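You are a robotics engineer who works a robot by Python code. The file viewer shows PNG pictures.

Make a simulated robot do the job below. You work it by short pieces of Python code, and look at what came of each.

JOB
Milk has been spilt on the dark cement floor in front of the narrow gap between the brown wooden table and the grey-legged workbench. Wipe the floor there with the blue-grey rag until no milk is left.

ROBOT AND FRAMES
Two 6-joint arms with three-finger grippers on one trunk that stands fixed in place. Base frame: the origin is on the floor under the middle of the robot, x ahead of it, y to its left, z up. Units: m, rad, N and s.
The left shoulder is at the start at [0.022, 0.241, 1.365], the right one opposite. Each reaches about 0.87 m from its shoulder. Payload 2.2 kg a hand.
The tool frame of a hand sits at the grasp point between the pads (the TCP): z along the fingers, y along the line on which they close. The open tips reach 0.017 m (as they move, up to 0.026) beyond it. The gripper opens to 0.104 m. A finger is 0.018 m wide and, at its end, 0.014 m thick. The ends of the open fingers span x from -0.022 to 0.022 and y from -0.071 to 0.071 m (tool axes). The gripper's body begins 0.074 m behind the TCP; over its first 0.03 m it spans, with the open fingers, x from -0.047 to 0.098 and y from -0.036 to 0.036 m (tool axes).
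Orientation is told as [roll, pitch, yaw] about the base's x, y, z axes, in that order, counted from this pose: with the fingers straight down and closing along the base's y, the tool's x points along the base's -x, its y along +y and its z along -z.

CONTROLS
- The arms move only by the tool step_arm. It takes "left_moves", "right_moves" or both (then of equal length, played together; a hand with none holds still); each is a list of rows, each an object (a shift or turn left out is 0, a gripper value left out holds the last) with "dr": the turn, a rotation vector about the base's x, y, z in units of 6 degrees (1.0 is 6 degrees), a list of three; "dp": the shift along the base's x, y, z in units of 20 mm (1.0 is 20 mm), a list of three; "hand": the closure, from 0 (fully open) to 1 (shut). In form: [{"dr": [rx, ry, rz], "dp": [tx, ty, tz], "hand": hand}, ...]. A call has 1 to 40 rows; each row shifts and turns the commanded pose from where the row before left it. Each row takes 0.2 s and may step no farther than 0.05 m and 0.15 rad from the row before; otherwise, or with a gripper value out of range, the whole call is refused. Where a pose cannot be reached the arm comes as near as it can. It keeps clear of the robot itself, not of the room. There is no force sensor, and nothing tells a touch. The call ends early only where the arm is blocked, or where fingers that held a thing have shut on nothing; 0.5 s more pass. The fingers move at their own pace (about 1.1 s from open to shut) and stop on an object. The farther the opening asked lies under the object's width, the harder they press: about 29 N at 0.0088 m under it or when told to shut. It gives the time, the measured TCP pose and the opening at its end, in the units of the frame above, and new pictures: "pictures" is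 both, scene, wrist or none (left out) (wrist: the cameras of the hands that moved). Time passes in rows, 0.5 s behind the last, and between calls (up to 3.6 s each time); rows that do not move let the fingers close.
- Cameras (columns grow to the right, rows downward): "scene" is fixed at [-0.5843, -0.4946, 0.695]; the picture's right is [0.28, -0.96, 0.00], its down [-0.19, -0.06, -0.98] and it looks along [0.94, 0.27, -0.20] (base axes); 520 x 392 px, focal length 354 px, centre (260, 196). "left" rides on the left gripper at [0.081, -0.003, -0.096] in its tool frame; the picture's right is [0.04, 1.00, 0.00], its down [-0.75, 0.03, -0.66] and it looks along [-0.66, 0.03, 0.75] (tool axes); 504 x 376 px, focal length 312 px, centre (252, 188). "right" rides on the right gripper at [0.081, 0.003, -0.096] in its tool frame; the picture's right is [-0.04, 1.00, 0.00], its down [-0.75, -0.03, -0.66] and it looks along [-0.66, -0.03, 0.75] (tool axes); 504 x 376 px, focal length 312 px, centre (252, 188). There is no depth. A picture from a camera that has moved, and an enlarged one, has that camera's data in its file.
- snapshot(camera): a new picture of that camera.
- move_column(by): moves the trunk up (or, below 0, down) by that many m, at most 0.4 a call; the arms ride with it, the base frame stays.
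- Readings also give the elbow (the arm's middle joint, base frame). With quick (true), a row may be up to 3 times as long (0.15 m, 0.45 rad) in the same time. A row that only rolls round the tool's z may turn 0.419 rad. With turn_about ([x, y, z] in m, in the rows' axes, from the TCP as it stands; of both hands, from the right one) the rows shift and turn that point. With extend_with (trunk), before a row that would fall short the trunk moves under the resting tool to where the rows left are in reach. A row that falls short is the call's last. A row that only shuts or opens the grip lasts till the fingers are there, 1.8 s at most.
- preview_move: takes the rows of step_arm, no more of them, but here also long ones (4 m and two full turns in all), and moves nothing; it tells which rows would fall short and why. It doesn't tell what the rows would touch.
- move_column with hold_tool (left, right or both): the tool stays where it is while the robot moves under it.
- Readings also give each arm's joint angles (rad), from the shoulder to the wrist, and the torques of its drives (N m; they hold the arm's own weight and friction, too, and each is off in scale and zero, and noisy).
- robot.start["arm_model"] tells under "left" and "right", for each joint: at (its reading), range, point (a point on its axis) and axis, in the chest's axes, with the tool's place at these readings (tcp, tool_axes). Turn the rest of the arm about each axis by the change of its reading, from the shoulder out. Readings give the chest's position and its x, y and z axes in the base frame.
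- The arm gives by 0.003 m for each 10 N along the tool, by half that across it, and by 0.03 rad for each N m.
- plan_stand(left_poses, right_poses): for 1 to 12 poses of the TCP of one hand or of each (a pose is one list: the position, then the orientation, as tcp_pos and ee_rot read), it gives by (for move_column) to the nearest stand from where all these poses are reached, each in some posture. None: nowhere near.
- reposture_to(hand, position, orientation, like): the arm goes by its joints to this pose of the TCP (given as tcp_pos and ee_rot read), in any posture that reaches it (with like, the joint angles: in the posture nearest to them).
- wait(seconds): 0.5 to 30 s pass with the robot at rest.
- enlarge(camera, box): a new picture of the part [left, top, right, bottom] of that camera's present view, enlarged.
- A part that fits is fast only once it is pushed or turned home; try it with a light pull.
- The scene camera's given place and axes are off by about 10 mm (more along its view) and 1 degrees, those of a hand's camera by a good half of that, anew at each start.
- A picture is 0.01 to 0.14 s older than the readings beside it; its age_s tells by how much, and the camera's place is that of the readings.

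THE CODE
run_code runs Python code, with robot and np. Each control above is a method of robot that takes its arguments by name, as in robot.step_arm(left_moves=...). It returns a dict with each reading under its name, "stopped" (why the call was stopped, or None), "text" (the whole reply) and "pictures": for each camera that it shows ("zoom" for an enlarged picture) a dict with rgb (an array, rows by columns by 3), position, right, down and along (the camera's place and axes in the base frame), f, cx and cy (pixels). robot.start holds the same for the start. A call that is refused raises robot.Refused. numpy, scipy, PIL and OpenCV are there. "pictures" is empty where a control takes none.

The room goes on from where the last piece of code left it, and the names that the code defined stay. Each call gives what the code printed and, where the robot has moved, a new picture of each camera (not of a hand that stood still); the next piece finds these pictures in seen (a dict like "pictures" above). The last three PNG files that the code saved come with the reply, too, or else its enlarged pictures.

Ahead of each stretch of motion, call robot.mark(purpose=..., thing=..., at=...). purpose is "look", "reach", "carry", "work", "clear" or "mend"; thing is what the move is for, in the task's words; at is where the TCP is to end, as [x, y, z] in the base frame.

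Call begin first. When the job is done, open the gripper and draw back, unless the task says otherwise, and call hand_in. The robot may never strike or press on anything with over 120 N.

Request:
begin()

```text
The code runs in /workdir/runs/start0.
time_s: 0.0
left_tcp_pos: [0.501, 0.2415, 0.9566]
left_ee_rot: [0.0, 0.0, 0.0]
left_width: 0.104
left_joint angles: [0.457, 0.0, 0.0, 1.538, 0.0, -1.988, 0.0]
left_joint torques: [17.8, -0.58, -0.24, 8.13, -0.19, -0.09, 0.15]
left_elbow: [0.199, 0.2431, 1.0674]
right_tcp_pos: [0.2479, -0.3799, 0.8831]
right_ee_rot: [0.0, 0.0, 0.001]
right_width: 0.1042
right_joint angles: [-0.421, 0.742, 0.0, 2.114, 0.661, -1.562, 0.356]
right_joint torques: [2.2, 7.25, -0.55, 7.7, -0.02, -0.03, -0.07]
right_elbow: [-0.0536, -0.4722, 1.1223]
trunk travel left (down, up): [-0.557, 0.185]
chest position: [0.0029, 0.0009, 1.3645]
chest axes: [[1.0, 0.0002, -0.0093], [-0.0002, 1.0, 0.0001], [0.0093, -0.0001, 1.0]]
at 0 s; pictures: scene, right, left
```

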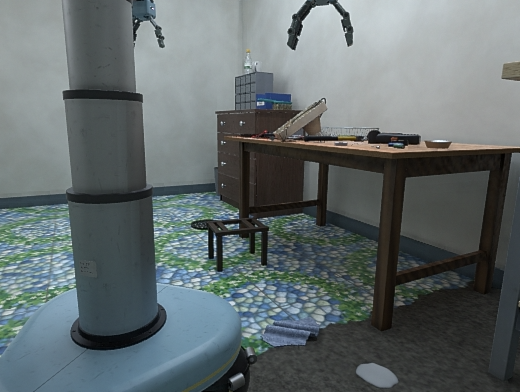

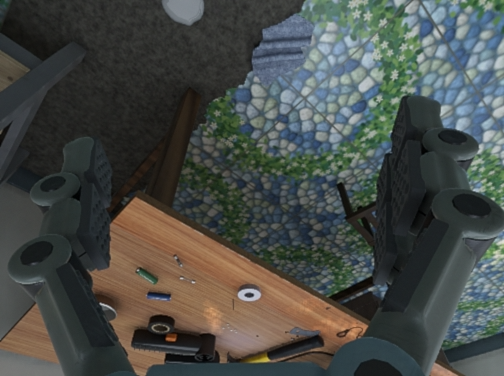

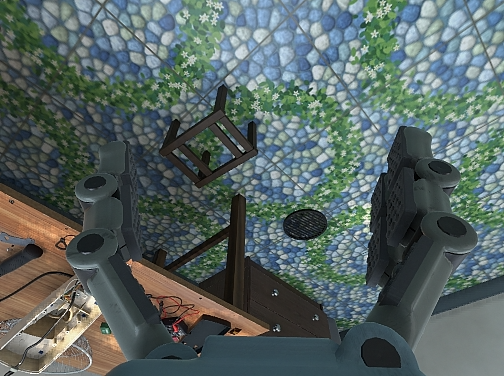

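```python
import json
print(robot.start.keys())
print(robot.start['text'])
print(json.dumps(robot.start['arm_model'],default=lambda o:o.tolist()))
for k,p in robot.start['pictures'].items():
    print(k,{a:b for a,b in p.items() if a!='rgb'})
from PIL import Image
z1=robot.enlarge(camera='scene',box=[230,290,420,392])
z2=robot.enlarge(camera='right',box=[140,0,340,130])
for i,z in enumerate([z1,z2]):
    p=z['pictures']['zoom']; print({a:b for a,b in p.items() if a!='rgb'},p['rgb'].shape)
    Image.fromarray(p['rgb']).save(f'z{i}.png')
```

```text
dict_keys(['stopped', 'text', 'time_s', 'left_tcp_pos', 'left_ee_rot', 'left_width', 'left_joint angles', 'left_joint torques', 'left_elbow', 'right_tcp_pos', 'right_ee_rot', 'right_width', 'right_joint angles', 'right_joint torques', 'right_elbow', 'trunk travel left (down, up)', 'chest position', 'chest axes', 'pictures', 'arm_model'])
time_s: 0.0
left_tcp_pos: [0.501, 0.2415, 0.9566]
left_ee_rot: [0.0, 0.0, 0.0]
left_width: 0.104
left_joint angles: [0.457, 0.0, 0.0, 1.538, 0.0, -1.988, 0.0]
left_joint torques: [17.8, -0.58, -0.24, 8.13, -0.19, -0.09, 0.15]
left_elbow: [0.199, 0.2431, 1.0674]
right_tcp_pos: [0.2479, -0.3799, 0.8831]
right_ee_rot: [0.0, 0.0, 0.001]
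right_width: 0.1042
right_joint angles: [-0.421, 0.742, 0.0, 2.114, 0.661, -1.562, 0.356]
right_joint torques: [2.2, 7.25, -0.55, 7.7, -0.02, -0.03, -0.07]
right_elbow: [-0.0536, -0.4722, 1.1223]
trunk travel left (down, up): [-0.557, 0.185]
chest position: [0.0029, 0.0009, 1.3645]
chest axes: [[1.0, 0.0002, -0.0093], [-0.0002, 1.0, 0.0001], [0.0093, -0.0001, 1.0]]
{"left": {"at": [0.4578, -0.00052, 0.0, 1.53851, -0.0007, -1.98723, -0.0007], "range": [[-1.15192, 2.96706], [-0.40143, 2.56563], [0.0, 0.0], [0.03491, 2.51327], [-2.86234, 2.86234], [-2.00713, 2.00713], [-3.00197, 3.00197]], "point": [[0.0196, 0.1703, 0.0002], [0.0196, 0.2413, 0.0002], [0.0652, 0.2413, -0.0921], [0.1987, 0.2411, -0.2941], [0.3036, 0.2411, -0.28], [0.4998, 0.2411, -0.191], [0.5003, 0.2411, -0.246]], "axis": [[0.0, -1.0, 0.0001], [0.8969, 0.0, 0.4423], [0.0, 0.0, 0.0], [-0.0002, -1.0, 0.0005], [-0.9107, 0.0, -0.4131], [0.0001, -1.0, -0.0001], [-0.0093, -0.0001, 1.0]], "slides": [false, false, false, false, false, false, false], "tcp": [0.5018, 0.2412, -0.4031], "tool_axes": [[-1.0, 0.0005, -0.0093], [0.0005, 1.0, 0.0001], [0.0093, 0.0001, -1.0]]}, "right": {"at": [-0.4201, 0.74176, 0.0, 2.11447, 0.66165, -1.56207, 0.35622], "range": [[-1.15192, 2.96706], [-0.40143, 2.56563], [0.0, 0.0], [0.03491, 2.51327], [-2.86234, 2.86234], [-2.00713, 2.00713], [-3.00197, 3.00197]], "point": [[0.0196, -0.1701, 0.0003], [0.0196, -0.2411, 0.0003], [-0.0113, -0.3106, -0.069], [-0.0557, -0.4729, -0.2432], [0.0458, -0.4551, -0.2672], [0.2477, -0.3798, -0.2673], [0.2481, -0.3798, -0.3223]], "axis": [[0.0, -1.0, 0.0001], [-0.9132, 0.0, 0.4076], [0.0, 0.0, 0.0], [0.2753, -0.7372, 0.617], [0.937, 0.3495, -0.0006], [0.3495, -0.9369, 0.0032], [0.0088, -0.0002, -1.0]], "slides": [false, false, false, false, false, false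, false], "tcp": [0.2495, -0.3799, -0.4795], "tool_axes": [[-1.0, -0.0008, -0.0088], [-0.0008, 1.0, -0.0002], [0.0088, -0.0002, -1.0]]}}
scene {'position': array([-0.5843, -0.4946,  0.695 ]), 'right': array([ 0.2776, -0.9607,  0.    ]), 'down': array([-0.1924, -0.0556, -0.9797]), 'along': array([ 0.9412,  0.2719, -0.2003]), 'f': 353.9, 'cx': 260.0, 'cy': 196.0, 'age_s': 0.027}
right {'position': array([ 0.167 , -0.3776,  0.9781]), 'right': array([ 0.039 ,  0.9992, -0.0012]), 'down': array([ 0.754 , -0.0286,  0.6563]), 'along': array([ 0.6557, -0.0265, -0.7545]), 'f': 312.2, 'cx': 252.0, 'cy': 188.0, 'age_s': 0.036}
left {'position': array([0.4202, 0.2375, 1.0543]), 'right': array([-4.010e-02,  9.992e-01, -6.000e-04]), 'down': array([0.7533, 0.0305, 0.657 ]), 'along': array([ 0.6565,  0.0259, -0.7539]), 'f': 312.2, 'cx': 252.0, 'cy': 188.0, 'age_s': 0.044}
{'position': array([-0.5843, -0.4946,  0.695 ]), 'right': array([ 0.2776, -0.9607,  0.    ]), 'down': array([-0.1924, -0.0556, -0.9797]), 'along': array([ 0.9412,  0.2719, -0.2003]), 'f': 968.6, 'cx': 82.1, 'cy': -144.4, 'age_s': 0.027} (392, 520, 3)
{'position': array([ 0.167 , -0.3776,  0.9781]), 'right': array([ 0.039 ,  0.9992, -0.0012]), 'down': array([ 0.754 , -0.0286,  0.6563]), 'along': array([ 0.6557, -0.0265, -0.7545]), 'f': 786.8, 'cx': 282.2, 'cy': 473.8, 'age_s': 0.036} (376, 504, 3)
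at 0 s; pictures: z0.png, z1.png
```

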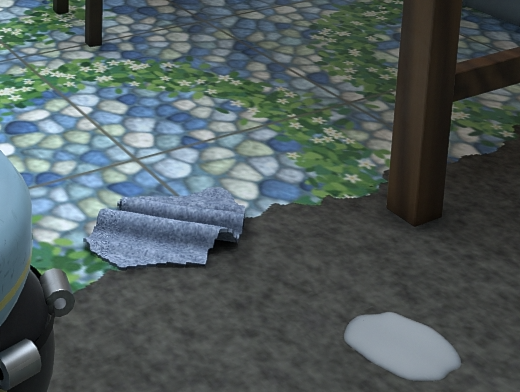

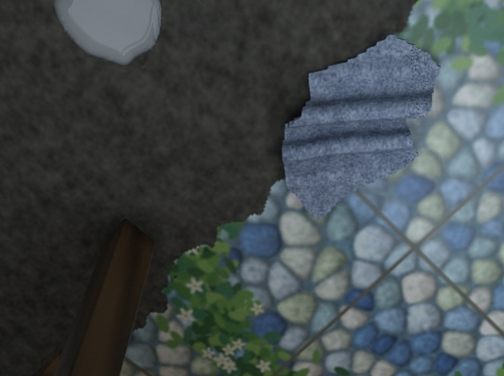

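```python
def ray(p,u,v):
    d=np.array(p['along'])+np.array(p['right'])*(u-p['cx'])/p['f']+np.array(p['down'])*(v-p['cy'])/p['f']
    return np.array(p['position']),d/np.linalg.norm(d)
def onz(p,u,v,z=0):
    o,d=ray(p,u,v); return o+d*(z-o[2])/d[2]
def proj(p,X):
    d=np.array(X)-np.array(p['position']); zz=d@np.array(p['along'])
    return np.array([p['cx']+p['f']*(d@np.array(p['right']))/zz,p['cy']+p['f']*(d@np.array(p['down']))/zz])
def tri(*obs):
    A=np.zeros((3,3));b=np.zeros(3)
    for p,u,v in obs:
        o,d=ray(p,u,v);M=np.eye(3)-np.outer(d,d);A+=M;b+=M@o
    X=np.linalg.solve(A,b)
    return X,[np.round(proj(p,X)-[u,v],1) for p,u,v in obs]
np.set_printoptions(precision=4,suppress=True)
S=z1['pictures']['zoom'];R=z2['pictures']['zoom']
print('milk scene',[onz(S,*q) for q in [(344,334),(385,312),(430,328),(462,366),(420,381),(375,363)]])
print('milk right',[onz(R,*q) for q in [(55,5),(85,50),(125,64),(160,30)]])
print('rag scene',[onz(S,*q) for q in [(84,243),(120,267),(207,263),(240,240),(244,208),(218,187),(120,200)]])
print('rag right',[onz(R,*q) for q in [(440,65),(393,35),(309,73),(284,125),(286,185),(320,220),(417,160)]])
print('leg scene',[onz(S,*q) for q in [(387,210),(415,226),(441,217)]])
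print('leg right',[onz(R,*q) for q in [(126,220),(155,241)]])
s0=robot.start['pictures']['scene']; r0=robot.start['pictures']['right']
print('bench leg',[onz(s0,*q) for q in [(489,372),(505,381)]], onz(r0,78,45))
a=robot.enlarge(camera='scene',box=[250,305,330,365])['pictures']['zoom']
b=robot.enlarge(camera='right',box=[225,5,340,91])['pictures']['zoom']
c=robot.enlarge(camera='scene',box=[0,240,280,392])['pictures']['zoom']
for n,p in zip('abc',[a,b,c]): Image.fromarray(p['rgb']).resize((1040,784) if n!='b' else (1008,752),Image.LANCZOS).save(n+'.png')
```

```text
milk scene [array([ 0.3515, -0.5102,  0.    ]), array([ 0.3999, -0.5521,  0.    ]), array([ 0.3864, -0.5974,  0.    ]), array([ 0.3359, -0.6248,  0.    ]), array([ 0.3025, -0.5833,  0.    ]), array([ 0.3161, -0.5411,  0.    ])]
milk right [array([ 0.3337, -0.6321,  0.    ]), array([ 0.3787, -0.6085,  0.    ]), array([ 0.3947, -0.5661,  0.    ]), array([ 0.3621, -0.5216,  0.    ])]
rag scene [array([ 0.4307, -0.2038,  0.    ]), array([ 0.397, -0.257,  0.   ]), array([ 0.4327, -0.3531,  0.    ]), array([ 0.4894, -0.3846,  0.    ]), array([ 0.5612, -0.3809,  0.    ]), array([ 0.6024, -0.3413,  0.    ]), array([ 0.5351, -0.2228,  0.    ])]
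rag right [array([ 0.4096, -0.2091,  0.    ]), array([ 0.3771, -0.264 ,  0.    ]), array([ 0.4122, -0.3577,  0.    ]), array([ 0.4678, -0.3884,  0.    ]), array([ 0.5395, -0.3886,  0.    ]), array([ 0.5864, -0.3465,  0.    ]), array([ 0.515 , -0.2274,  0.    ])]
leg scene [array([ 0.6075, -0.5579,  0.    ]), array([ 0.5798, -0.5908,  0.    ]), array([ 0.6099, -0.6233,  0.    ])]
leg right [array([ 0.5768, -0.596 ,  0.    ]), array([ 0.6066, -0.5628,  0.    ])]
bench leg [array([ 0.452 , -0.8761,  0.    ]), array([ 0.4232, -0.9065,  0.    ])] [ 0.4347 -0.9066  0.    ]
at 0 s; pictures: a.png, b.png, c.png
```

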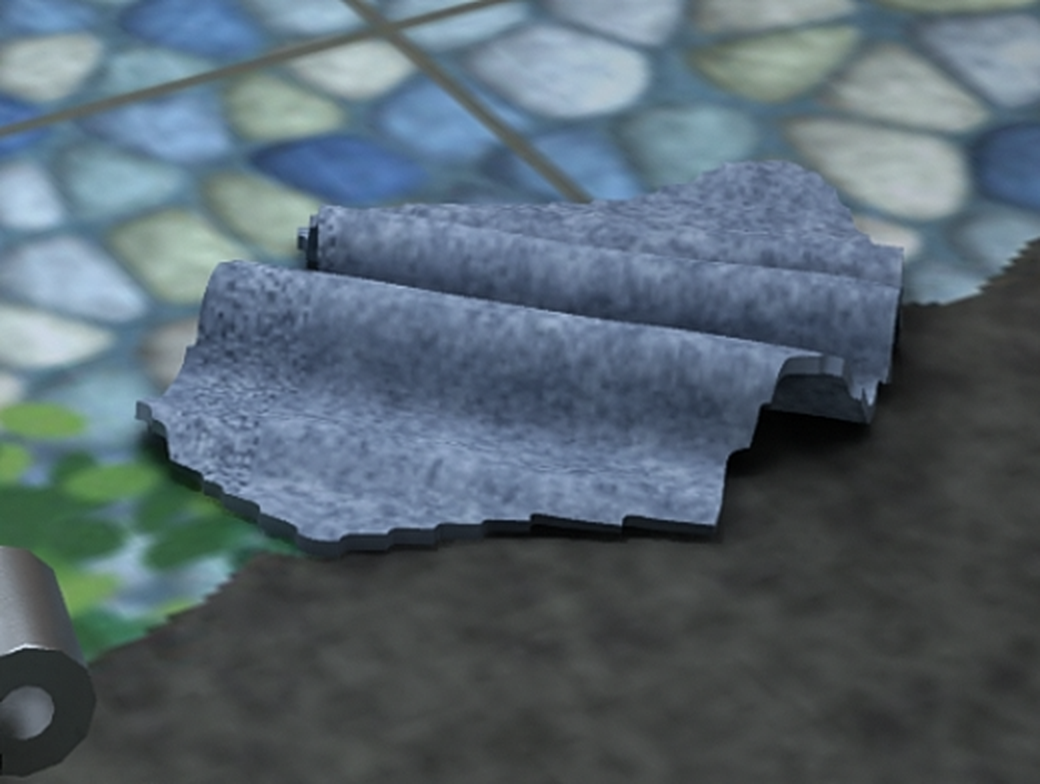

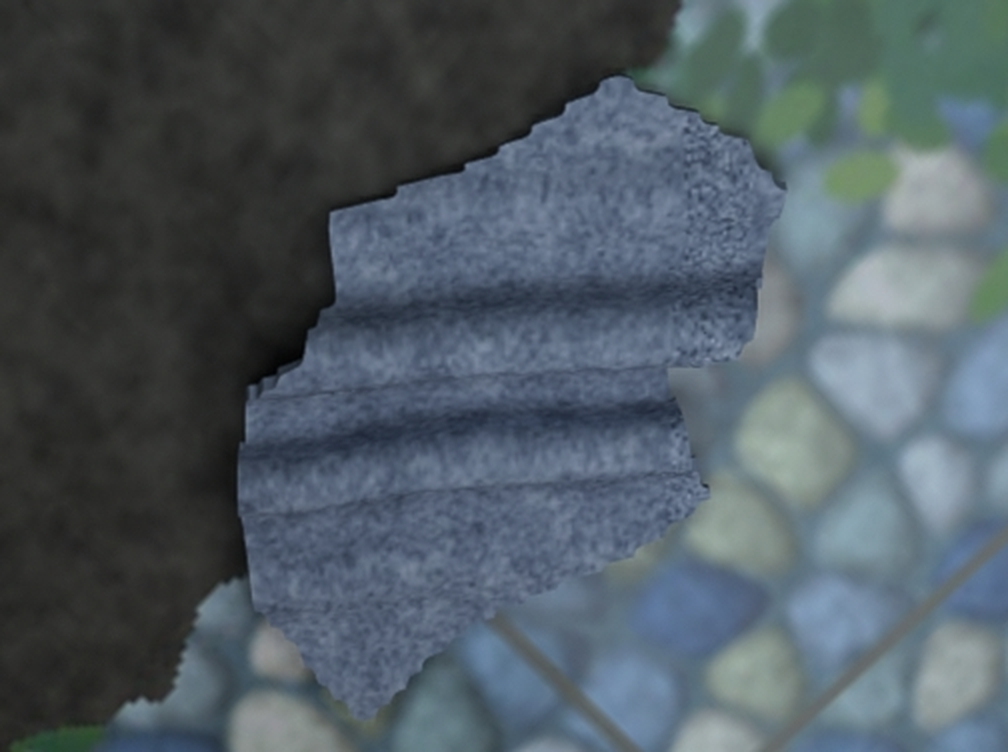

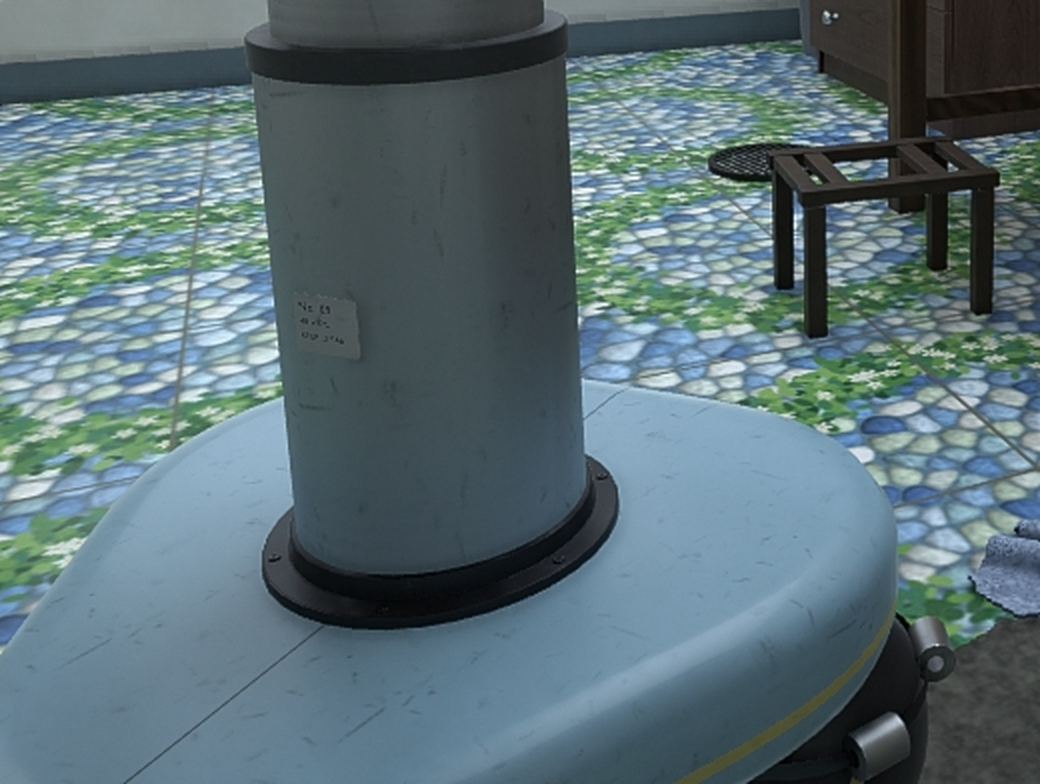

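```python
def sc(p,k):
    q=dict(p);q['f']=p['f']*k;q['cx']=p['cx']*k;q['cy']=p['cy']*k;return q
A=sc(a,2);B=sc(b,2)
for n,pa,pb in [('c1',(718,526),(331,212)),('c2',(325,541),(620,76)),('c3',(140,403),(785,187)),('ridge1 right',(815,355),(305,350)),('ridge1 left',(232,261),(750,340)),('ridge2 right',(900,285),(240,490)),('ridge2 left',(335,207),(692,455)),('tile',(590,200),(495,618))]:
    print(n,tri((A,*pa),(B,*pb)))
print('table corner',tri((s0,391,153),(r0,137,196)))
l0=robot.start['pictures']['left']
print('table far corner',tri((s0,226,137),(l0,272,330)))
print('stool',[onz(s0,*q) for q in [(219,271),(264,265),(211,258),(252,253)]])
print('bench top', ray(s0,503,64))
import itertools
for pos in [(0.46,-0.29,0.02),(0.5,-0.3,0.02),(0.35,-0.57,0.02),(0.35,-0.66,0.02)]:
    for rot in [(0,0,np.pi/2),(0,0,-np.pi/2),(0,0,0)]:
        try:
            r=robot.plan_stand(right_poses=[list(pos)+list(rot)]);print(pos,np.round(rot,2),r['text'])
        except Exception as e: print(e)
```

```text
c1 (array([ 0.4091, -0.3565,  0.0144]), [array([5.9, 0.5]), array([ 4. , -1.1])])
c2 (array([ 0.3729, -0.2666,  0.0173]), [array([0.4, 0.1]), array([-0. , -0.3])])
c3 (array([ 0.4051, -0.2122,  0.0237]), [array([3.6, 0.6]), array([ 2.5, -0.8])])
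ridge1 right (array([ 0.4438, -0.3702,  0.0415]), [array([-10.9,  -0.5]), array([-8.3,  1.4])])
ridge1 left (array([ 0.4463, -0.2235,  0.0404]), [array([-1.5, -0.1]), array([-1.5,  0.1])])
ridge2 right (array([ 0.4885, -0.3895,  0.0369]), [array([4. , 0.2]), array([ 2.6, -0.8])])
ridge2 left (array([ 0.4832, -0.2405,  0.0373]), [array([-5.8, -0.7]), array([-4.9,  0.7])])
tile (array([ 0.5446, -0.3002,  0.0135]), [array([5.4, 0.5]), array([ 3.8, -0.9])])
table corner (array([ 0.4939, -0.5728,  0.6131]), [array([ 0.2, -0.1]), array([ 0.3, -0.1])])
table far corner (array([1.4421, 0.3255, 0.6033]), [array([-3.1,  2.1]), array([-5.5,  4.7])])
stool [array([0.895 , 0.1382, 0.    ]), array([ 1.0263, -0.0502,  0.    ]), array([1.0396, 0.2438, 0.    ]), array([1.1701, 0.0579, 0.    ])]
bench top (array([-0.5843, -0.4946,  0.695 ]), array([ 0.9484, -0.2892,  0.1301]))
(0.46, -0.29, 0.02) [0.   0.   1.57] by: None
(0.46, -0.29, 0.02) [ 0.    0.   -1.57] by: None
(0.46, -0.29, 0.02) [0 0 0] by: None
(0.5, -0.3, 0.02) [0.   0.   1.57] by: None
(0.5, -0.3, 0.02) [ 0.    0.   -1.57] by: None
(0.5, -0.3, 0.02) [0 0 0] by: None
(0.35, -0.57, 0.02) [0.   0.   1.57] by: None
(0.35, -0.57, 0.02) [ 0.    0.   -1.57] by: None
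(0.35, -0.57, 0.02) [0 0 0] by: None
(0.35, -0.66, 0.02) [0.   0.   1.57] by: None
(0.35, -0.66, 0.02) [ 0.    0.   -1.57] by: None
(0.35, -0.66, 0.02) [0 0 0] by: None
at 0 s; pictures: scene
```

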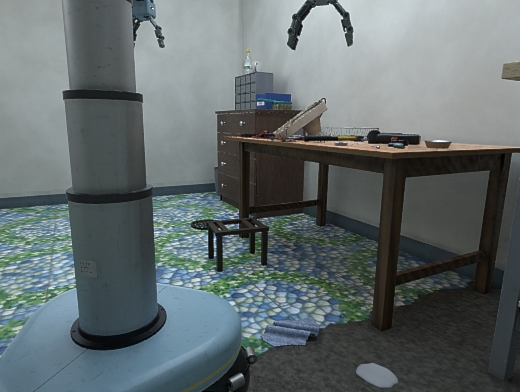

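```python
from scipy.spatial.transform import Rotation as Rot
R0=np.diag([-1.,1,-1])
def rpy2R(r): return Rot.from_euler('xyz',r).as_matrix()@R0
def R2rpy(M): return Rot.from_matrix(M@R0.T).as_euler('xyz')
def ps(poses):
    r=robot.plan_stand(right_poses=[[float(x) for x in list(p)+list(R2rpy(M))] for p,M in poses]); return r
def lean(yaw,az,t):
    # fingers lean by t toward azimuth az
    yaw,az,t=np.radians([yaw,az,t])
    ax=np.array([np.sin(az),-np.cos(az),0])
    return Rot.from_rotvec(ax*t).as_matrix()@rpy2R([0,0,yaw])
print(lean(0,0,30))
for z in [0.3,0.2,0.1,0.06,0.02]:
    for t in [0,15,30,45]:
        r=ps([((0.46,-0.29,z),lean(90,0,t))]); print(z,t,r['text'])
print(r.keys())
r=robot.preview_move(right_moves=[{'dp':[10,4.5,-43]}]);print(r['text'])
```

```text
[[-0.866  0.     0.5  ]
 [ 0.     1.     0.   ]
 [-0.5    0.    -0.866]]
0.3 0 by: -0.5
0.3 15 by: -0.5
0.3 30 by: -0.5
0.3 45 by: -0.5
0.2 0 by: -0.5
0.2 15 by: -0.5
0.2 30 by: -0.5
0.2 45 by: -0.5
0.1 0 by: None
0.1 15 by: -0.5
0.1 30 by: -0.5
0.1 45 by: None
0.06 0 by: None
0.06 15 by: None
0.06 30 by: None
0.06 45 by: None
0.02 0 by: None
0.02 15 by: None
0.02 30 by: None
0.02 45 by: None
dict_keys(['stopped', 'text', 'by', 'pictures'])
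right hand would fall short: row 1 (row 1: the arm is stretched; short by 0.566 m and 0.0 rad; the last pose is in reach with the trunk moved by -0.55 m; with extend_with the robot looks for a place from which the rows are in reach)
at 0 s; pictures: scene
```

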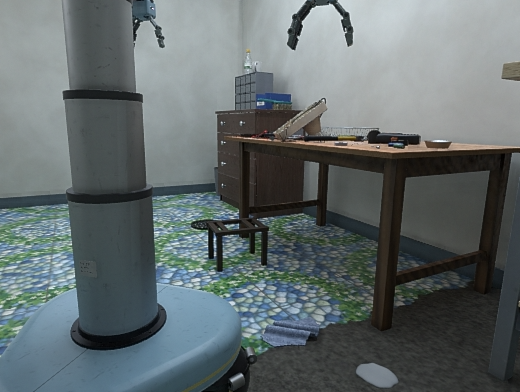

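```python
st=robot.start
def prev_to(p,M,cur=None):
    cur=cur or st
    p0=np.array(cur['right_tcp_pos']);M0=rpy2R(cur['right_ee_rot'])
    rv=Rot.from_matrix(M@M0.T).as_rotvec()
    return robot.preview_move(right_moves=[{'dp':((np.array(p)-p0)/0.02).tolist(),'dr':(rv/np.radians(6)).tolist()}])['text']
for pos in [(0.46,-0.29,0.02),(0.52,-0.3,0.02),(0.6,-0.3,0.02),(0.35,-0.57,0.02),(0.35,-0.68,0.02),(0.25,-0.6,0.02),(0.45,-0.6,0.02)]:
    for yaw in [90,-90,0]:
        t=prev_to(pos,lean(yaw,0,0));print(pos,yaw,t[t.find('rad;')+4:][:130])
```

```text
(0.46, -0.29, 0.02) 90  the last pose is in reach with the trunk moved by -0.55 m; with extend_with the robot looks for a place from which the rows are i
(0.46, -0.29, 0.02) -90  the last pose is in reach with the trunk moved by -0.55 m; with extend_with the robot looks for a place from which the rows are i
(0.46, -0.29, 0.02) 0  the last pose is in reach with the trunk moved by -0.55 m; with extend_with the robot looks for a place from which the rows are i
(0.52, -0.3, 0.02) 90  no clear posture reaches the last pose from here; with extend_with the robot looks for a place from which the rows are in reach)
(0.52, -0.3, 0.02) -90  no clear posture reaches the last pose from here; with extend_with the robot looks for a place from which the rows are in reach)
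(0.52, -0.3, 0.02) 0  no clear posture reaches the last pose from here; with extend_with the robot looks for a place from which the rows are in reach)
(0.6, -0.3, 0.02) 90  no clear posture reaches the last pose from here; with extend_with the robot looks for a place from which the rows are in reach)
(0.6, -0.3, 0.02) -90  no clear posture reaches the last pose from here; with extend_with the robot looks for a place from which the rows are in reach)
(0.6, -0.3, 0.02) 0  no clear posture reaches the last pose from here; with extend_with the robot looks for a place from which the rows are in reach)
(0.35, -0.57, 0.02) 90  no clear posture reaches the last pose from here; with extend_with the robot looks for a place from which the rows are in reach)
(0.35, -0.57, 0.02) -90  no clear posture reaches the last pose from here; with extend_with the robot looks for a place from which the rows are in reach)
(0.35, -0.57, 0.02) 0  no clear posture reaches the last pose from here; with extend_with the robot looks for a place from which the rows are in reach)
(0.35, -0.68, 0.02) 90  no clear posture reaches the last pose from here; with extend_with the robot looks for a place from which the rows are in reach)
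(0.35, -0.68, 0.02) -90  no clear posture reaches the last pose from here; with extend_with the robot looks for a place from which the rows are in reach)
(0.35, -0.68, 0.02) 0  no clear posture reaches the last pose from here; with extend_with the robot looks for a place from which the rows are in reach)
(0.25, -0.6, 0.02) 90  no clear posture reaches the last pose from here; with extend_with the robot looks for a place from which the rows are in reach)
(0.25, -0.6, 0.02) -90  no clear posture reaches the last pose from here; with extend_with the robot looks for a place from which the rows are in reach)
(0.25, -0.6, 0.02) 0  no clear posture reaches the last pose from here; with extend_with the robot looks for a place from which the rows are in reach)
(0.45, -0.6, 0.02) 90  no clear posture reaches the last pose from here; with extend_with the robot looks for a place from which the rows are in reach)
(0.45, -0.6, 0.02) -90  no clear posture reaches the last pose from here; with extend_with the robot looks for a place from which the rows are in reach)
(0.45, -0.6, 0.02) 0  no clear posture reaches the last pose from here; with extend_with the robot looks for a place from which the rows are in reach)
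at 0 s; pictures: scene
```

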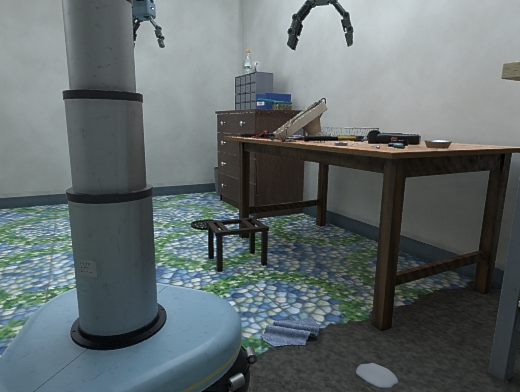

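```python
import time
def ok(p,M):
    t=prev_to(p,M); return ('trunk moved by' in t)
t0=time.time()
pts=[]
for (x,y) in [(0.52,-0.3),(0.35,-0.57),(0.35,-0.68),(0.2,-0.6),(0.65,-0.2),(0.6,-0.55),(0.55,0.0)]:
    lo,hi=0.0,0.256
    for i in range(6):
        m=(lo+hi)/2
        if ok((x,y,m),lean(0,0,0)): hi=m
        else: lo=m
    pts.append((x,y,(lo+hi)/2+0.212));print(x,y,lo,hi,time.time()-t0)
from scipy.optimize import least_squares
P=np.array(pts)
r=least_squares(lambda c:np.linalg.norm(P-c[:3],axis=1)-c[3],[0.1,-0.24,0.8,0.66]);print(r.x,r.fun)
```

```text
0.52 -0.3 0.052000000000000005 0.056 2.026803970336914
0.35 -0.57 0.056 0.06 3.9939754009246826
0.35 -0.68 0.14 0.14400000000000002 6.155367612838745
0.2 -0.6 0.036000000000000004 0.04 8.86833906173706
0.65 -0.2 0.172 0.176 10.928710222244263
0.6 -0.55 0.22799999999999998 0.23199999999999998 13.123510122299194
0.55 0.0 0.252 0.256 15.755690336227417
[ 0.233  -0.3111  0.6607  0.4935] [-0.0053 -0.0104  0.0003  0.0098  0.0181 -0.004  -0.0085]
at 0 s; pictures: scene
```

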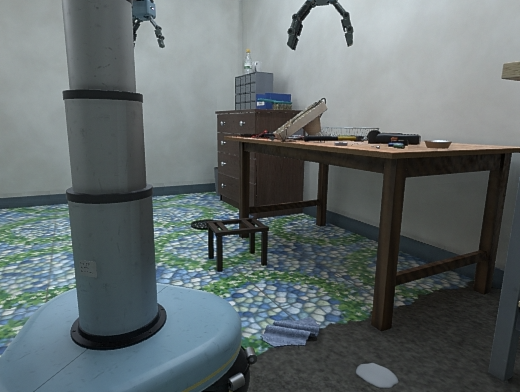

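```python
r=least_squares(lambda c:np.linalg.norm(P[:6]-c[:3],axis=1)-c[3],[0.1,-0.24,0.8,0.66]);print(r.x,r.fun)
r=least_squares(lambda c:np.linalg.norm(P[:6]-[c[0],-0.241,c[1]],axis=1)-c[2],[0.1,0.8,0.66]);print(r.x,r.fun)
AM=robot.start['arm_model']
def fk(q,side='right'):
    m=AM[side];T=np.eye(4);pts=[]
    for i in range(7):
        ax=np.array(m['axis'][i]);pt=np.array(m['point'][i])
        pts.append(T[:3,:3]@pt+T[:3,3])
        if np.linalg.norm(ax)<.5: continue
        Rm=Rot.from_rotvec(ax/np.linalg.norm(ax)*(q[i]-m['at'][i])).as_matrix()
        D=np.eye(4);D[:3,:3]=Rm;D[:3,3]=pt-Rm@pt;T=T@D
    return T[:3,:3]@np.array(m['tcp'])+T[:3,3],T[:3,:3]@np.array(m['tool_axes']).T,np.array(pts)
for e in [0.035,0.1,0.2,0.3,0.4,0.6]:
    p,M,pt=fk([0,0,0,e,0,0,0]);print(e,np.linalg.norm(pt[5]-pt[1]),p)
for pos,az in [((0.35,-0.57,0.02),-62),((0.35,-0.62,0.02),-65),((0.35,-0.65,0.02),-65),((0.42,-0.57,0.02),-53),((0.25,-0.62,0.02),-78)]:
    print(pos,[(t,ok(pos,lean(90,az,t))) for t in [5,10,15,20,25,30]])
```

```text
[ 0.1364 -0.2415  0.8084  0.6665] [ 0.0004 -0.0006  0.0002  0.0002 -0.0002  0.0001]
[0.1358 0.8092 0.6675] [ 0.0004 -0.0005  0.0002  0.0001 -0.0003  0.0001]
0.035 0.6609514655495307 [ 0.0384 -0.2411 -0.8726]
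0.1 0.6622068753142375 [ 0.0728 -0.2411 -0.8723]
0.2 0.6627745056498645 [ 0.1256 -0.2411 -0.8674]
0.3 0.6616881440886234 [ 0.1776 -0.2411 -0.8572]
0.4 0.6589505188132561 [ 0.2283 -0.2411 -0.8419]
0.6 0.6485531095873102 [ 0.3239 -0.2411 -0.7966]
(0.35, -0.57, 0.02) [(5, False), (10, False), (15, False), (20, False), (25, False), (30, False)]
(0.35, -0.62, 0.02) [(5, False), (10, False), (15, False), (20, False), (25, False), (30, False)]
(0.35, -0.65, 0.02) [(5, False), (10, False), (15, False), (20, False), (25, False), (30, False)]
(0.42, -0.57, 0.02) [(5, False), (10, False), (15, False), (20, False), (25, False), (30, False)]
(0.25, -0.62, 0.02) [(5, False), (10, False), (15, False), (20, False), (25, False), (30, False)]
at 0 s; pictures: scene
```

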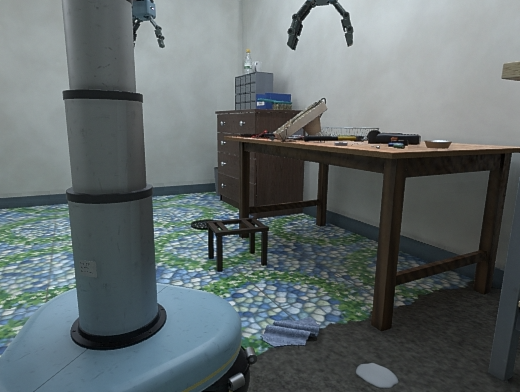

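```python
robot.mark(purpose='reach',thing='blue-grey rag',at=[0.248,-0.38,0.326])
r=robot.move_column(by=-0.4);print(r['text'])
if not r['stopped']:
    r=robot.move_column(by=float(r['trunk travel left (down, up)'][0]));print(r['text'])
st=r
```

```text
time_s: 5.5
left_tcp_pos: [0.4612, 0.2403, 0.4683]
left_ee_rot: [-0.001, 0.199, -0.002]
left_width: 0.104
left_joint angles: [0.471, 0.0, 0.0, 1.604, 0.003, -2.009, 0.0]
left_joint torques: [13.61, -1.09, -0.01, 8.11, -0.24, -0.37, 0.14]
left_elbow: [0.1875, 0.24, 0.6315]
right_tcp_pos: [0.249, -0.3789, 0.4825]
right_ee_rot: [-0.002, -0.002, 0.0]
right_width: 0.1042
right_joint angles: [-0.461, 0.988, 0.0, 2.255, 0.702, -1.312, 0.578]
right_joint torques: [0.28, 6.5, -0.6, 6.52, -0.02, -0.01, -0.11]
right_elbow: [-0.0175, -0.5295, 0.798]
trunk travel left (down, up): [-0.157, 0.585]
chest position: [0.068, 0.0006, 0.9646]
chest axes: [[0.9656, 0.0, -0.2599], [0.0, 1.0, 0.0001], [0.2599, -0.0001, 0.9656]]
the left hand was carried 0.04 m aside
time_s: 8.0
left_tcp_pos: [0.4001, 0.2402, 0.2393]
left_ee_rot: [0.0, 0.407, -0.001]
left_width: 0.104
left_joint angles: [0.478, 0.0, 0.0, 1.618, 0.0, -2.009, -0.002]
left_joint torques: [9.56, -0.83, 0.01, 7.33, -0.2, -0.74, 0.16]
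left_elbow: [0.1656, 0.2406, 0.4539]
right_tcp_pos: [0.2487, -0.3797, 0.3256]
right_ee_rot: [0.001, 0.001, 0.0]
right_width: 0.1042
right_joint angles: [-0.546, 1.297, 0.0, 2.344, 0.609, -1.021, 0.908]
right_joint torques: [0.16, 4.75, -0.64, 5.99, 0.07, 0.09, -0.1]
right_elbow: [0.0748, -0.5696, 0.723]
trunk travel left (down, up): [0.0, 0.742]
chest position: [0.1235, 0.0003, 0.8075]
chest axes: [[0.8809, 0.0, -0.4733], [0.0001, 1.0, 0.0001], [0.4733, -0.0002, 0.8809]]
the left hand was carried 0.061 m aside
at 8 s; pictures: scene, right, left
```

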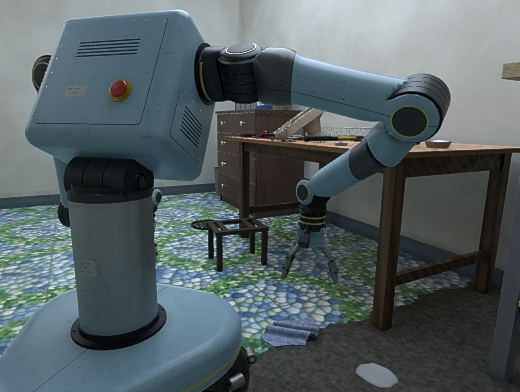

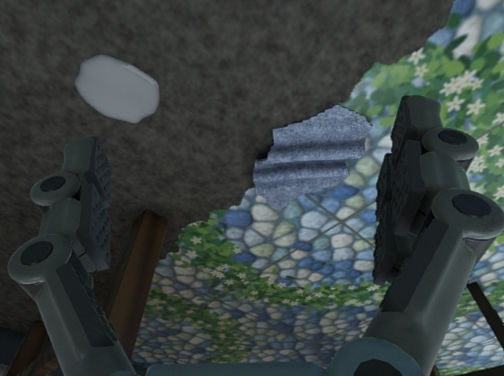

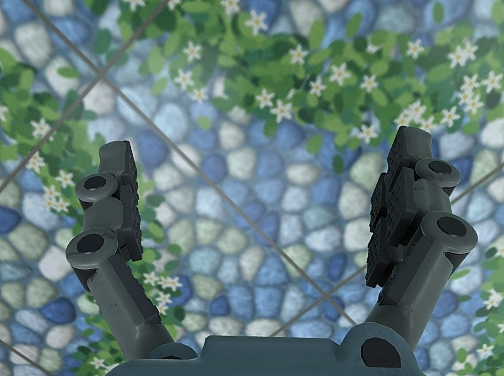

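```python
r1=seen['right'];s1=seen['scene']
CP=np.array(st['chest position']);CA=np.array(st['chest axes']).T
SH=CP+CA@np.array([0.0196,-0.2411,0.0003]);print('shoulder',SH)
p,M,_=fk(st['right_joint angles']);print(CP+CA@p,st['right_tcp_pos'])
def zoom(cam,box,name,k=2):
    p=robot.enlarge(camera=cam,box=box)['pictures']['zoom'];h,w=p['rgb'].shape[:2]
    Image.fromarray(p['rgb']).resize((w*k,h*k),Image.LANCZOS).save(name+'.png');return sc(p,k)
B1=zoom('right',[235,95,390,211],'rag1')
M1=zoom('right',[55,40,185,137],'milk1')
import cv2
g=M1['rgb'].mean(2);m=(g>90).astype(np.uint8)
cs,_=cv2.findContours(m,cv2.RETR_EXTERNAL,cv2.CHAIN_APPROX_NONE);cc=max(cs,key=len)[:,0,:]
milk=np.array([onz(M1,2*u+1,2*v+1) for u,v in cc])
print(milk[::40],milk.min(0),milk.max(0))
d=milk[:,:2]-SH[:2];print('radial',np.hypot(*d.T).min(),np.hypot(*d.T).max(),np.degrees(np.arctan2(d[:,1],d[:,0])).min(),np.degrees(np.arctan2(d[:,1],d[:,0])).max())
```

```text
shoulder [ 0.1409 -0.2408  0.7985]
[ 0.2488 -0.3789  0.3265] [0.2487, -0.3797, 0.3256]
[[ 0.297  -0.5761  0.    ]
 [ 0.3008 -0.5909  0.    ]
 [ 0.3069 -0.6055  0.    ]
 [ 0.3205 -0.6145  0.    ]
 [ 0.3339 -0.6243  0.    ]
 [ 0.3488 -0.6222  0.    ]
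 [ 0.3625 -0.6154  0.    ]
 [ 0.3748 -0.6054  0.    ]
 [ 0.3829 -0.5927  0.    ]
 [ 0.3873 -0.5785  0.    ]
 [ 0.3922 -0.5643  0.    ]
 [ 0.3843 -0.5468  0.    ]
 [ 0.377  -0.5298  0.    ]
 [ 0.3611 -0.5198  0.    ]
 [ 0.3457 -0.5158  0.    ]
 [ 0.3324 -0.5151  0.    ]
 [ 0.323  -0.5241  0.    ]
 [ 0.3138 -0.5357  0.    ]
 [ 0.3089 -0.5482  0.    ]
 [ 0.303  -0.5603  0.    ]
 [ 0.2982 -0.5724  0.    ]] [ 0.297  -0.6247 -0.    ] [ 0.3928 -0.5131  0.    ]
radial 0.3336719337303741 0.43570336289809275 -65.6407796944659 -50.71360422610487
at 8 s; pictures: rag1.png, milk1.png
```

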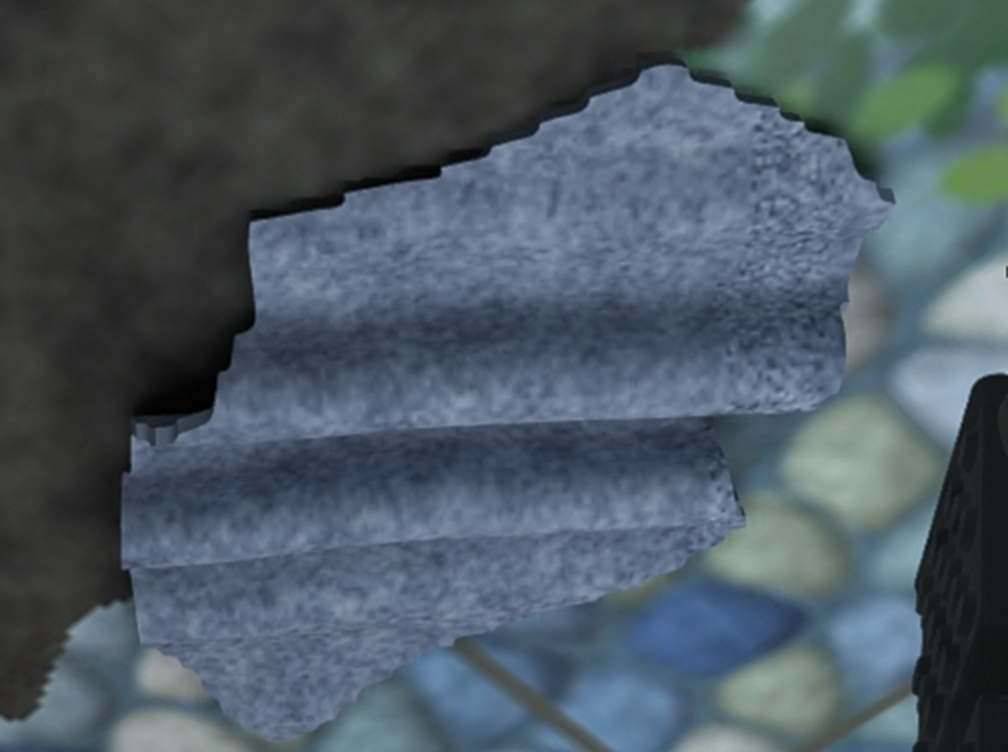

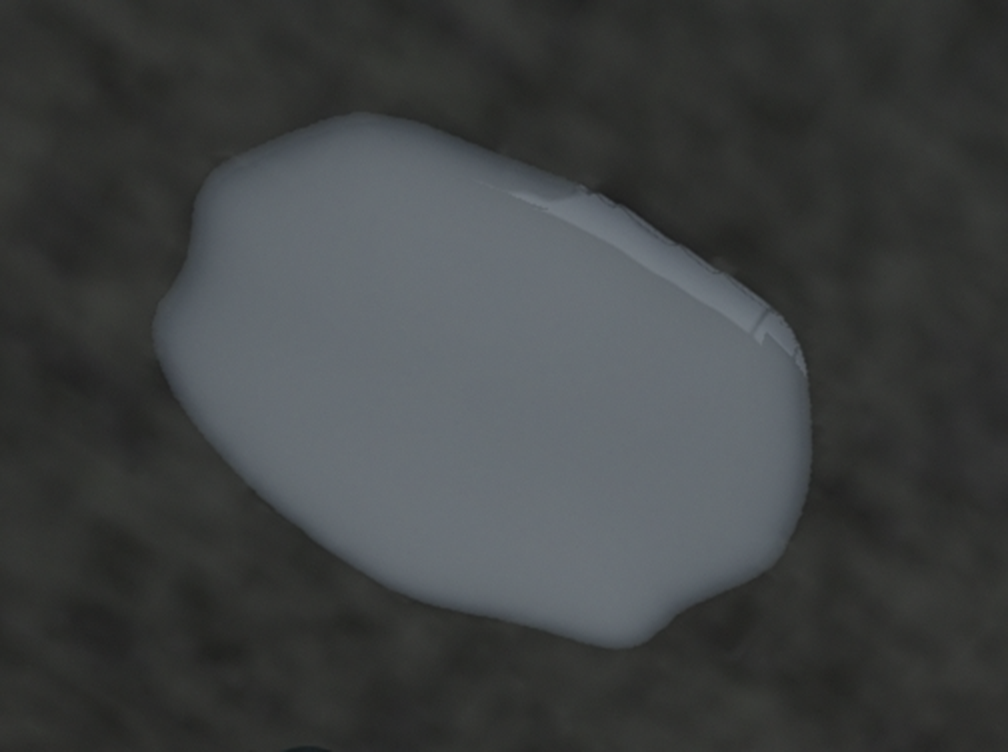

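```python
for n,pb,pc in [('c1',(331,212),(250,221)),('c2',(620,76),(665,65)),('c3',(785,187),(894,202)),('tile',(495,618),(458,642)),('r2left',(709,492),(745,522)),('farcorner',(362,720),(285,742)),('x',(254,608),(141,645))]:
    print(n,tri((B,*pb),(B1,*pc)),onz(B1,*pc,0.004))
print('ridge1 foot near',[onz(B1,*q,0.004) for q in [(255,318),(550,300),(845,303)]])
print('ridge1 crest(silh)',[onz(B1,*q,0.025) for q in [(220,443),(520,422),(810,410)]])
print('ridge2 crest(silh)',[onz(B1,*q,0.021) for q in [(125,568),(450,540),(735,523)]])
print('valley end',[onz(B1,*q,0.002) for q in [(135,420),(170,425)]])
def ik(p,M,q0,CP_=None,CA_=None):
    idx=[0,1,3,4,5,6];rg=np.array(AM['right']['range'])[idx]
    def f(x):
        q=np.zeros(7);q[idx]=x;pp,MM,_=fk(q)
        return np.r_[(CP+CA@pp-p),0.2*Rot.from_matrix(CA@MM@M.T).as_rotvec(),1e-4*(x-np.array(q0)[idx])]
    lo=rg[:,0].copy();lo[2]=0.2
    r=least_squares(f,np.clip(np.array(q0)[idx],lo+1e-3,rg[:,1]-1e-3),bounds=(lo,rg[:,1]))
    q=np.zeros(7);q[idx]=r.x;return q,np.linalg.norm(r.fun[:6])
def wd(p,M): return np.linalg.norm(np.array(p)-0.2122*M[:,2]-SH)
for x in [0.455,0.475,0.5]:
  for y in [-0.27,-0.3]:
    print(x,y,[round(wd((x,y,0.022),lean(90,-90,t)),4) for t in [0,5,10,15,20]])
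for z in [0.015,0.022,0.03]:
  for t in [0,5,10,15,20,25]:
    tt=np.radians(t);print(z,t,round(np.sqrt(0.66**2-(SH[2]-z-0.2122*np.cos(tt))**2)+0.2122*np.sin(tt),3),end=' | ')
  print()
```

```text
c1 (array([ 0.4121, -0.3549,  0.0022]), [array([ 8.3, -1.6]), array([-11.5,   1.7])]) [ 0.4108 -0.3522  0.004 ]
c2 (array([ 0.3735, -0.2637,  0.0092]), [array([ 6.4, -4.5]), array([-9.7,  5.2])]) [ 0.375  -0.2603  0.004 ]
c3 (array([ 0.4052, -0.2098,  0.0176]), [array([ 7. , -5.7]), array([-10.8,   6.5])]) [ 0.4117 -0.2021  0.004 ]
tile (array([ 0.5482, -0.2971,  0.0029]), [array([10.1, -2.8]), array([-13.1,   2.7])]) [ 0.5464 -0.2937  0.004 ]
r2left (array([ 0.5042, -0.2252,  0.0083]), [array([ 7.7, -4. ]), array([-10.7,   4. ])]) [ 0.5066 -0.221   0.004 ]
farcorner (array([ 0.5847, -0.3451,  0.0034]), [array([10.7, -1.6]), array([-13.6,   1.5])]) [ 0.5836 -0.3412  0.004 ]
x (array([ 0.5399, -0.3846,  0.0084]), [array([ 7.8, -0.4]), array([-10.1,   0.4])]) [ 0.544  -0.3818  0.004 ]
ridge1 foot near [array([ 0.4377, -0.3509,  0.004 ]), array([ 0.4354, -0.2796,  0.004 ]), array([ 0.4391, -0.208 ,  0.004 ])]
ridge1 crest(silh) [array([ 0.4596, -0.3603,  0.025 ]), array([ 0.4562, -0.2881,  0.025 ]), array([ 0.4554, -0.2189,  0.025 ])]
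ridge2 crest(silh) [array([ 0.5016, -0.3849,  0.021 ]), array([ 0.4956, -0.3016,  0.021 ]), array([ 0.4929, -0.2298,  0.021 ])]
valley end [array([ 0.4685, -0.3811,  0.002 ]), array([ 0.4704, -0.3722,  0.002 ])]
0.455 -0.27 [np.float64(0.6465), np.float64(0.6466), np.float64(0.6487), np.float64(0.6526), np.float64(0.6584)]
0.455 -0.3 [np.float64(0.6485), np.float64(0.6478), np.float64(0.649), np.float64(0.6521), np.float64(0.6572)]
0.475 -0.27 [np.float64(0.6564), np.float64(0.6565), np.float64(0.6586), np.float64(0.6625), np.float64(0.6682)]
0.475 -0.3 [np.float64(0.6584), np.float64(0.6577), np.float64(0.6589), np.float64(0.662), np.float64(0.6669)]
0.5 -0.27 [np.float64(0.6695), np.float64(0.6696), np.float64(0.6716), np.float64(0.6754), np.float64(0.6811)]
0.5 -0.3 [np.float64(0.6715), np.float64(0.6708), np.float64(0.6719), np.float64(0.675), np.float64(0.6798)]
0.015 0 0.331 | 0.015 5 0.348 | 0.015 10 0.362 | 0.015 15 0.373 | 0.015 20 0.38 | 0.015 25 0.383 | 
0.022 0 0.342 | 0.022 5 0.36 | 0.022 10 0.374 | 0.022 15 0.385 | 0.022 20 0.393 | 0.022 25 0.397 | 
0.03 0 0.355 | 0.03 5 0.372 | 0.03 10 0.387 | 0.03 15 0.399 | 0.03 20 0.407 | 0.03 25 0.412 |
at 8 s; pictures: none, as the robot has not moved
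```

```python
def cur(): return np.array(st['right_tcp_pos']),rpy2R(st['right_ee_rot'])
def rows_from(poses,p0,M0,hand=None):
    rows=[]
    for i,(p,M) in enumerate(poses):
        row={'dp':((np.array(p)-p0)/0.02).tolist(),'dr':(Rot.from_matrix(M@M0.T).as_rotvec()/np.radians(6)).tolist()}
        if hand is not None: row['hand']=float(hand[i] if hasattr(hand,'__len__') else hand)
        rows.append(row);p0,M0=np.array(p),M
    return rows
def ease(n): 
    t=np.arange(1,n+1)/n; return 0.5-0.5*np.cos(np.pi*t)
def line(p0,M0,p1,M1,n):
    rv=Rot.from_matrix(M1@M0.T).as_rotvec()
    return [(p0+(np.array(p1)-p0)*s,Rot.from_rotvec(rv*s).as_matrix()@M0) for s in ease(n)]
MG=lean(92,-88,12)
G=np.array([0.472,-0.288,0.032])
PG=G-MG[:,2]*0.085
p0,M0=cur()
path=line(p0,M0,PG,MG,18)
q=st['right_joint angles']
for p,M in path[2::3]+[(G,MG)]:
    q,e=ik(p,M,q);print(p,q,round(e,4))
rows=rows_from(path,p0,M0,0.0)
pv=robot.preview_move(right_moves=rows_from(path+[(G,MG)],p0,M0));print(pv['text'])
if 'fall short' not in pv['text'] or 'no row' in pv['text']:
    robot.mark(purpose='reach',thing='blue-grey rag',at=PG.tolist())
    st=robot.step_arm(right_moves=rows);print(st['text'])
```

```text
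[ 0.2636 -0.3724  0.3115] [-0.3515  0.9681  0.      2.2918  0.6114 -1.2681  0.5033] 0.0
[ 0.3044 -0.3524  0.273 ] [-0.0836  0.5373  0.      2.1401  0.4072 -1.5443 -0.1179] 0.0
[ 0.36   -0.325   0.2204] [ 0.1397  0.2288  0.      1.8892  0.112  -1.5777 -0.7276] 0.0
[ 0.4157 -0.2977  0.1678] [ 0.3233  0.0615  0.      1.5862 -0.1025 -1.4466 -1.1786] 0.0
[ 0.4565 -0.2777  0.1292] [ 0.4638 -0.0106  0.      1.3181 -0.217  -1.2992 -1.4383] 0.0
[ 0.4714 -0.2703  0.1151] [ 0.521  -0.0297  0.      1.2044 -0.2535 -1.2356 -1.5209] 0.0
[ 0.472 -0.288  0.032] [ 0.7395  0.0053  0.      0.5958 -0.2726 -0.8536 -1.4261] 0.0
every row is in reach
time_s: 11.8
left_tcp_pos: [0.3992, 0.2398, 0.2386]
left_ee_rot: [-0.002, 0.407, -0.001]
left_width: 0.104
left_joint angles: [0.476, -0.002, 0.0, 1.618, 0.0, -2.009, -0.002]
left_joint torques: [10.01, 0.32, -0.11, 7.41, -0.16, -0.87, 0.17]
left_elbow: [0.1656, 0.2406, 0.4539]
right_tcp_pos: [0.4713, -0.271, 0.1144]
right_ee_rot: [0.002, 0.207, 1.606]
right_width: 0.1042
right_joint angles: [0.518, -0.028, 0.0, 1.208, -0.248, -1.239, -1.524]
right_joint torques: [6.29, -0.39, -0.54, 9.48, -0.41, -0.1, -0.07]
right_elbow: [0.1791, -0.2318, 0.4554]
right joints allow a turn about the tool's z of: [4.538, -1.396]
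trunk travel left (down, up): [0.0, 0.742]
chest position: [0.1236, 0.0004, 0.8074]
chest axes: [[0.8808, 0.0, -0.4735], [0.0, 1.0, 0.0], [0.4735, 0.0, 0.8808]]
at 12 s; pictures: scene, right
```

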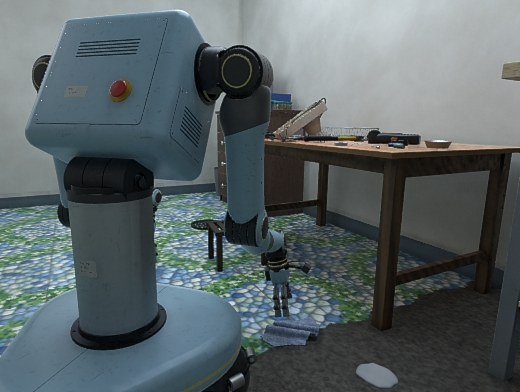

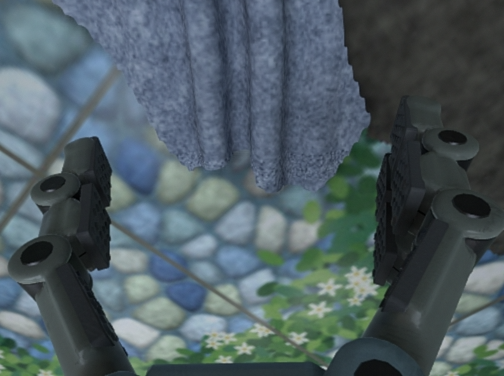

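```python
r2=seen['right']
B2=zoom('right',[110,0,390,209],'rag2')
im=np.array(Image.open('rag2.png'))
for sgn in [-1,1]:
    pts=[G+MG@np.array([x,sgn*y,0.024]) for x,y in [(-.022,.052),(.022,.052),(.022,.071),(-.022,.071)]]
    cv2.polylines(im,[np.array([proj(B2,X) for X in pts]).astype(np.int32)],True,(255,0,0),1)
cv2.polylines(im,[np.array([proj(B2,X) for X in [G+MG[:,0]*[1,1,0]*s-[0,0,0.008] for s in (-.07,.05)]]).astype(np.int32)],False,(255,255,0),1)
Image.fromarray(im).save('rag2.png')
S2=zoom('scene',[230,240,380,353],'s2')
```

```text
at 12 s; pictures: rag2.png, s2.png
```

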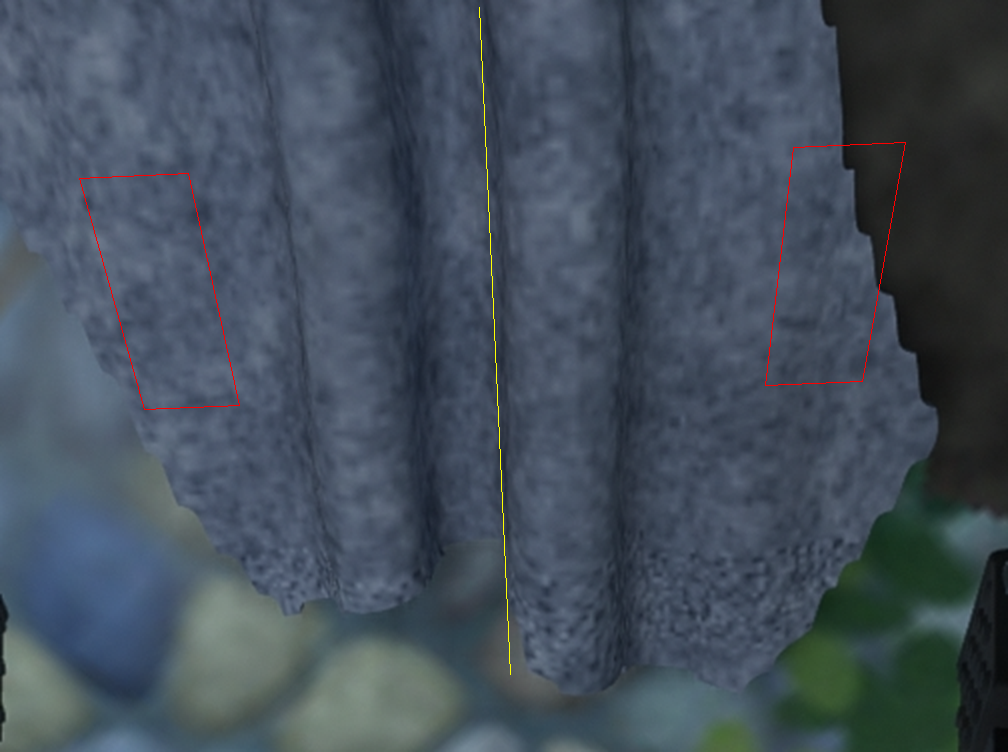

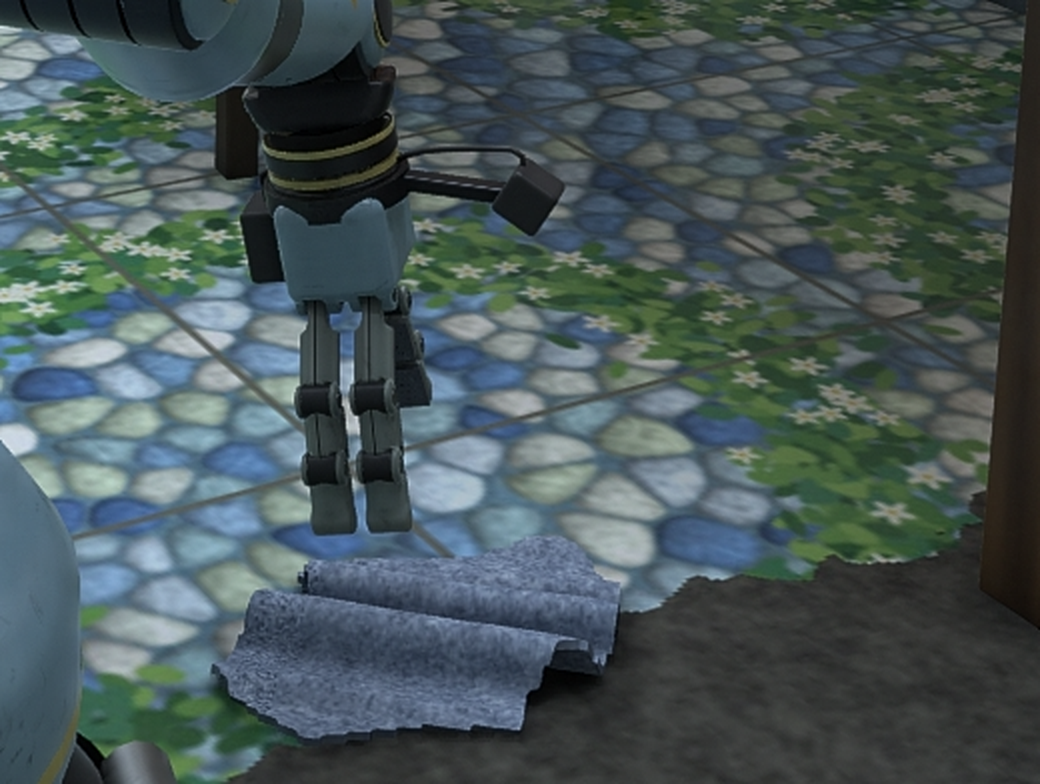

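```python
G=np.array([0.475,-0.290,0.0325])
p0,M0=cur()
path=line(p0,M0,G,MG,8)
rows=rows_from(path,p0,M0,np.minimum(np.linspace(0.04,0.3,8),0.18))+[{'hand':1.0}]
robot.mark(purpose='reach',thing='blue-grey rag',at=G.tolist())
st=robot.step_arm(right_moves=rows);print(st['text'])
S3=zoom('scene',[230,260,380,373],'s3')
```

```text
time_s: 15.6
left_tcp_pos: [0.3992, 0.2398, 0.2386]
left_ee_rot: [-0.002, 0.407, -0.001]
left_width: 0.104
left_joint angles: [0.476, -0.002, 0.0, 1.618, 0.0, -2.009, -0.002]
left_joint torques: [9.94, -0.67, -0.02, 7.64, -0.15, -0.86, 0.17]
left_elbow: [0.1656, 0.2406, 0.4539]
right_tcp_pos: [0.4739, -0.2907, 0.0333]
right_ee_rot: [0.003, 0.213, 1.604]
right_width: 0.008
right_joint angles: [0.738, 0.007, 0.0, 0.607, -0.271, -0.866, -1.429]
right_joint torques: [8.04, 0.42, -0.64, 6.89, -0.36, -0.14, -0.12]
right_elbow: [0.2543, -0.2416, 0.4726]
right joints allow a turn about the tool's z of: [4.363, -1.571]
trunk travel left (down, up): [0.0, 0.742]
chest position: [0.1236, 0.0004, 0.8074]
chest axes: [[0.8808, 0.0, -0.4734], [0.0, 1.0, 0.0], [0.4734, 0.0, 0.8808]]
at 16 s; pictures: scene, right, s3.png
```

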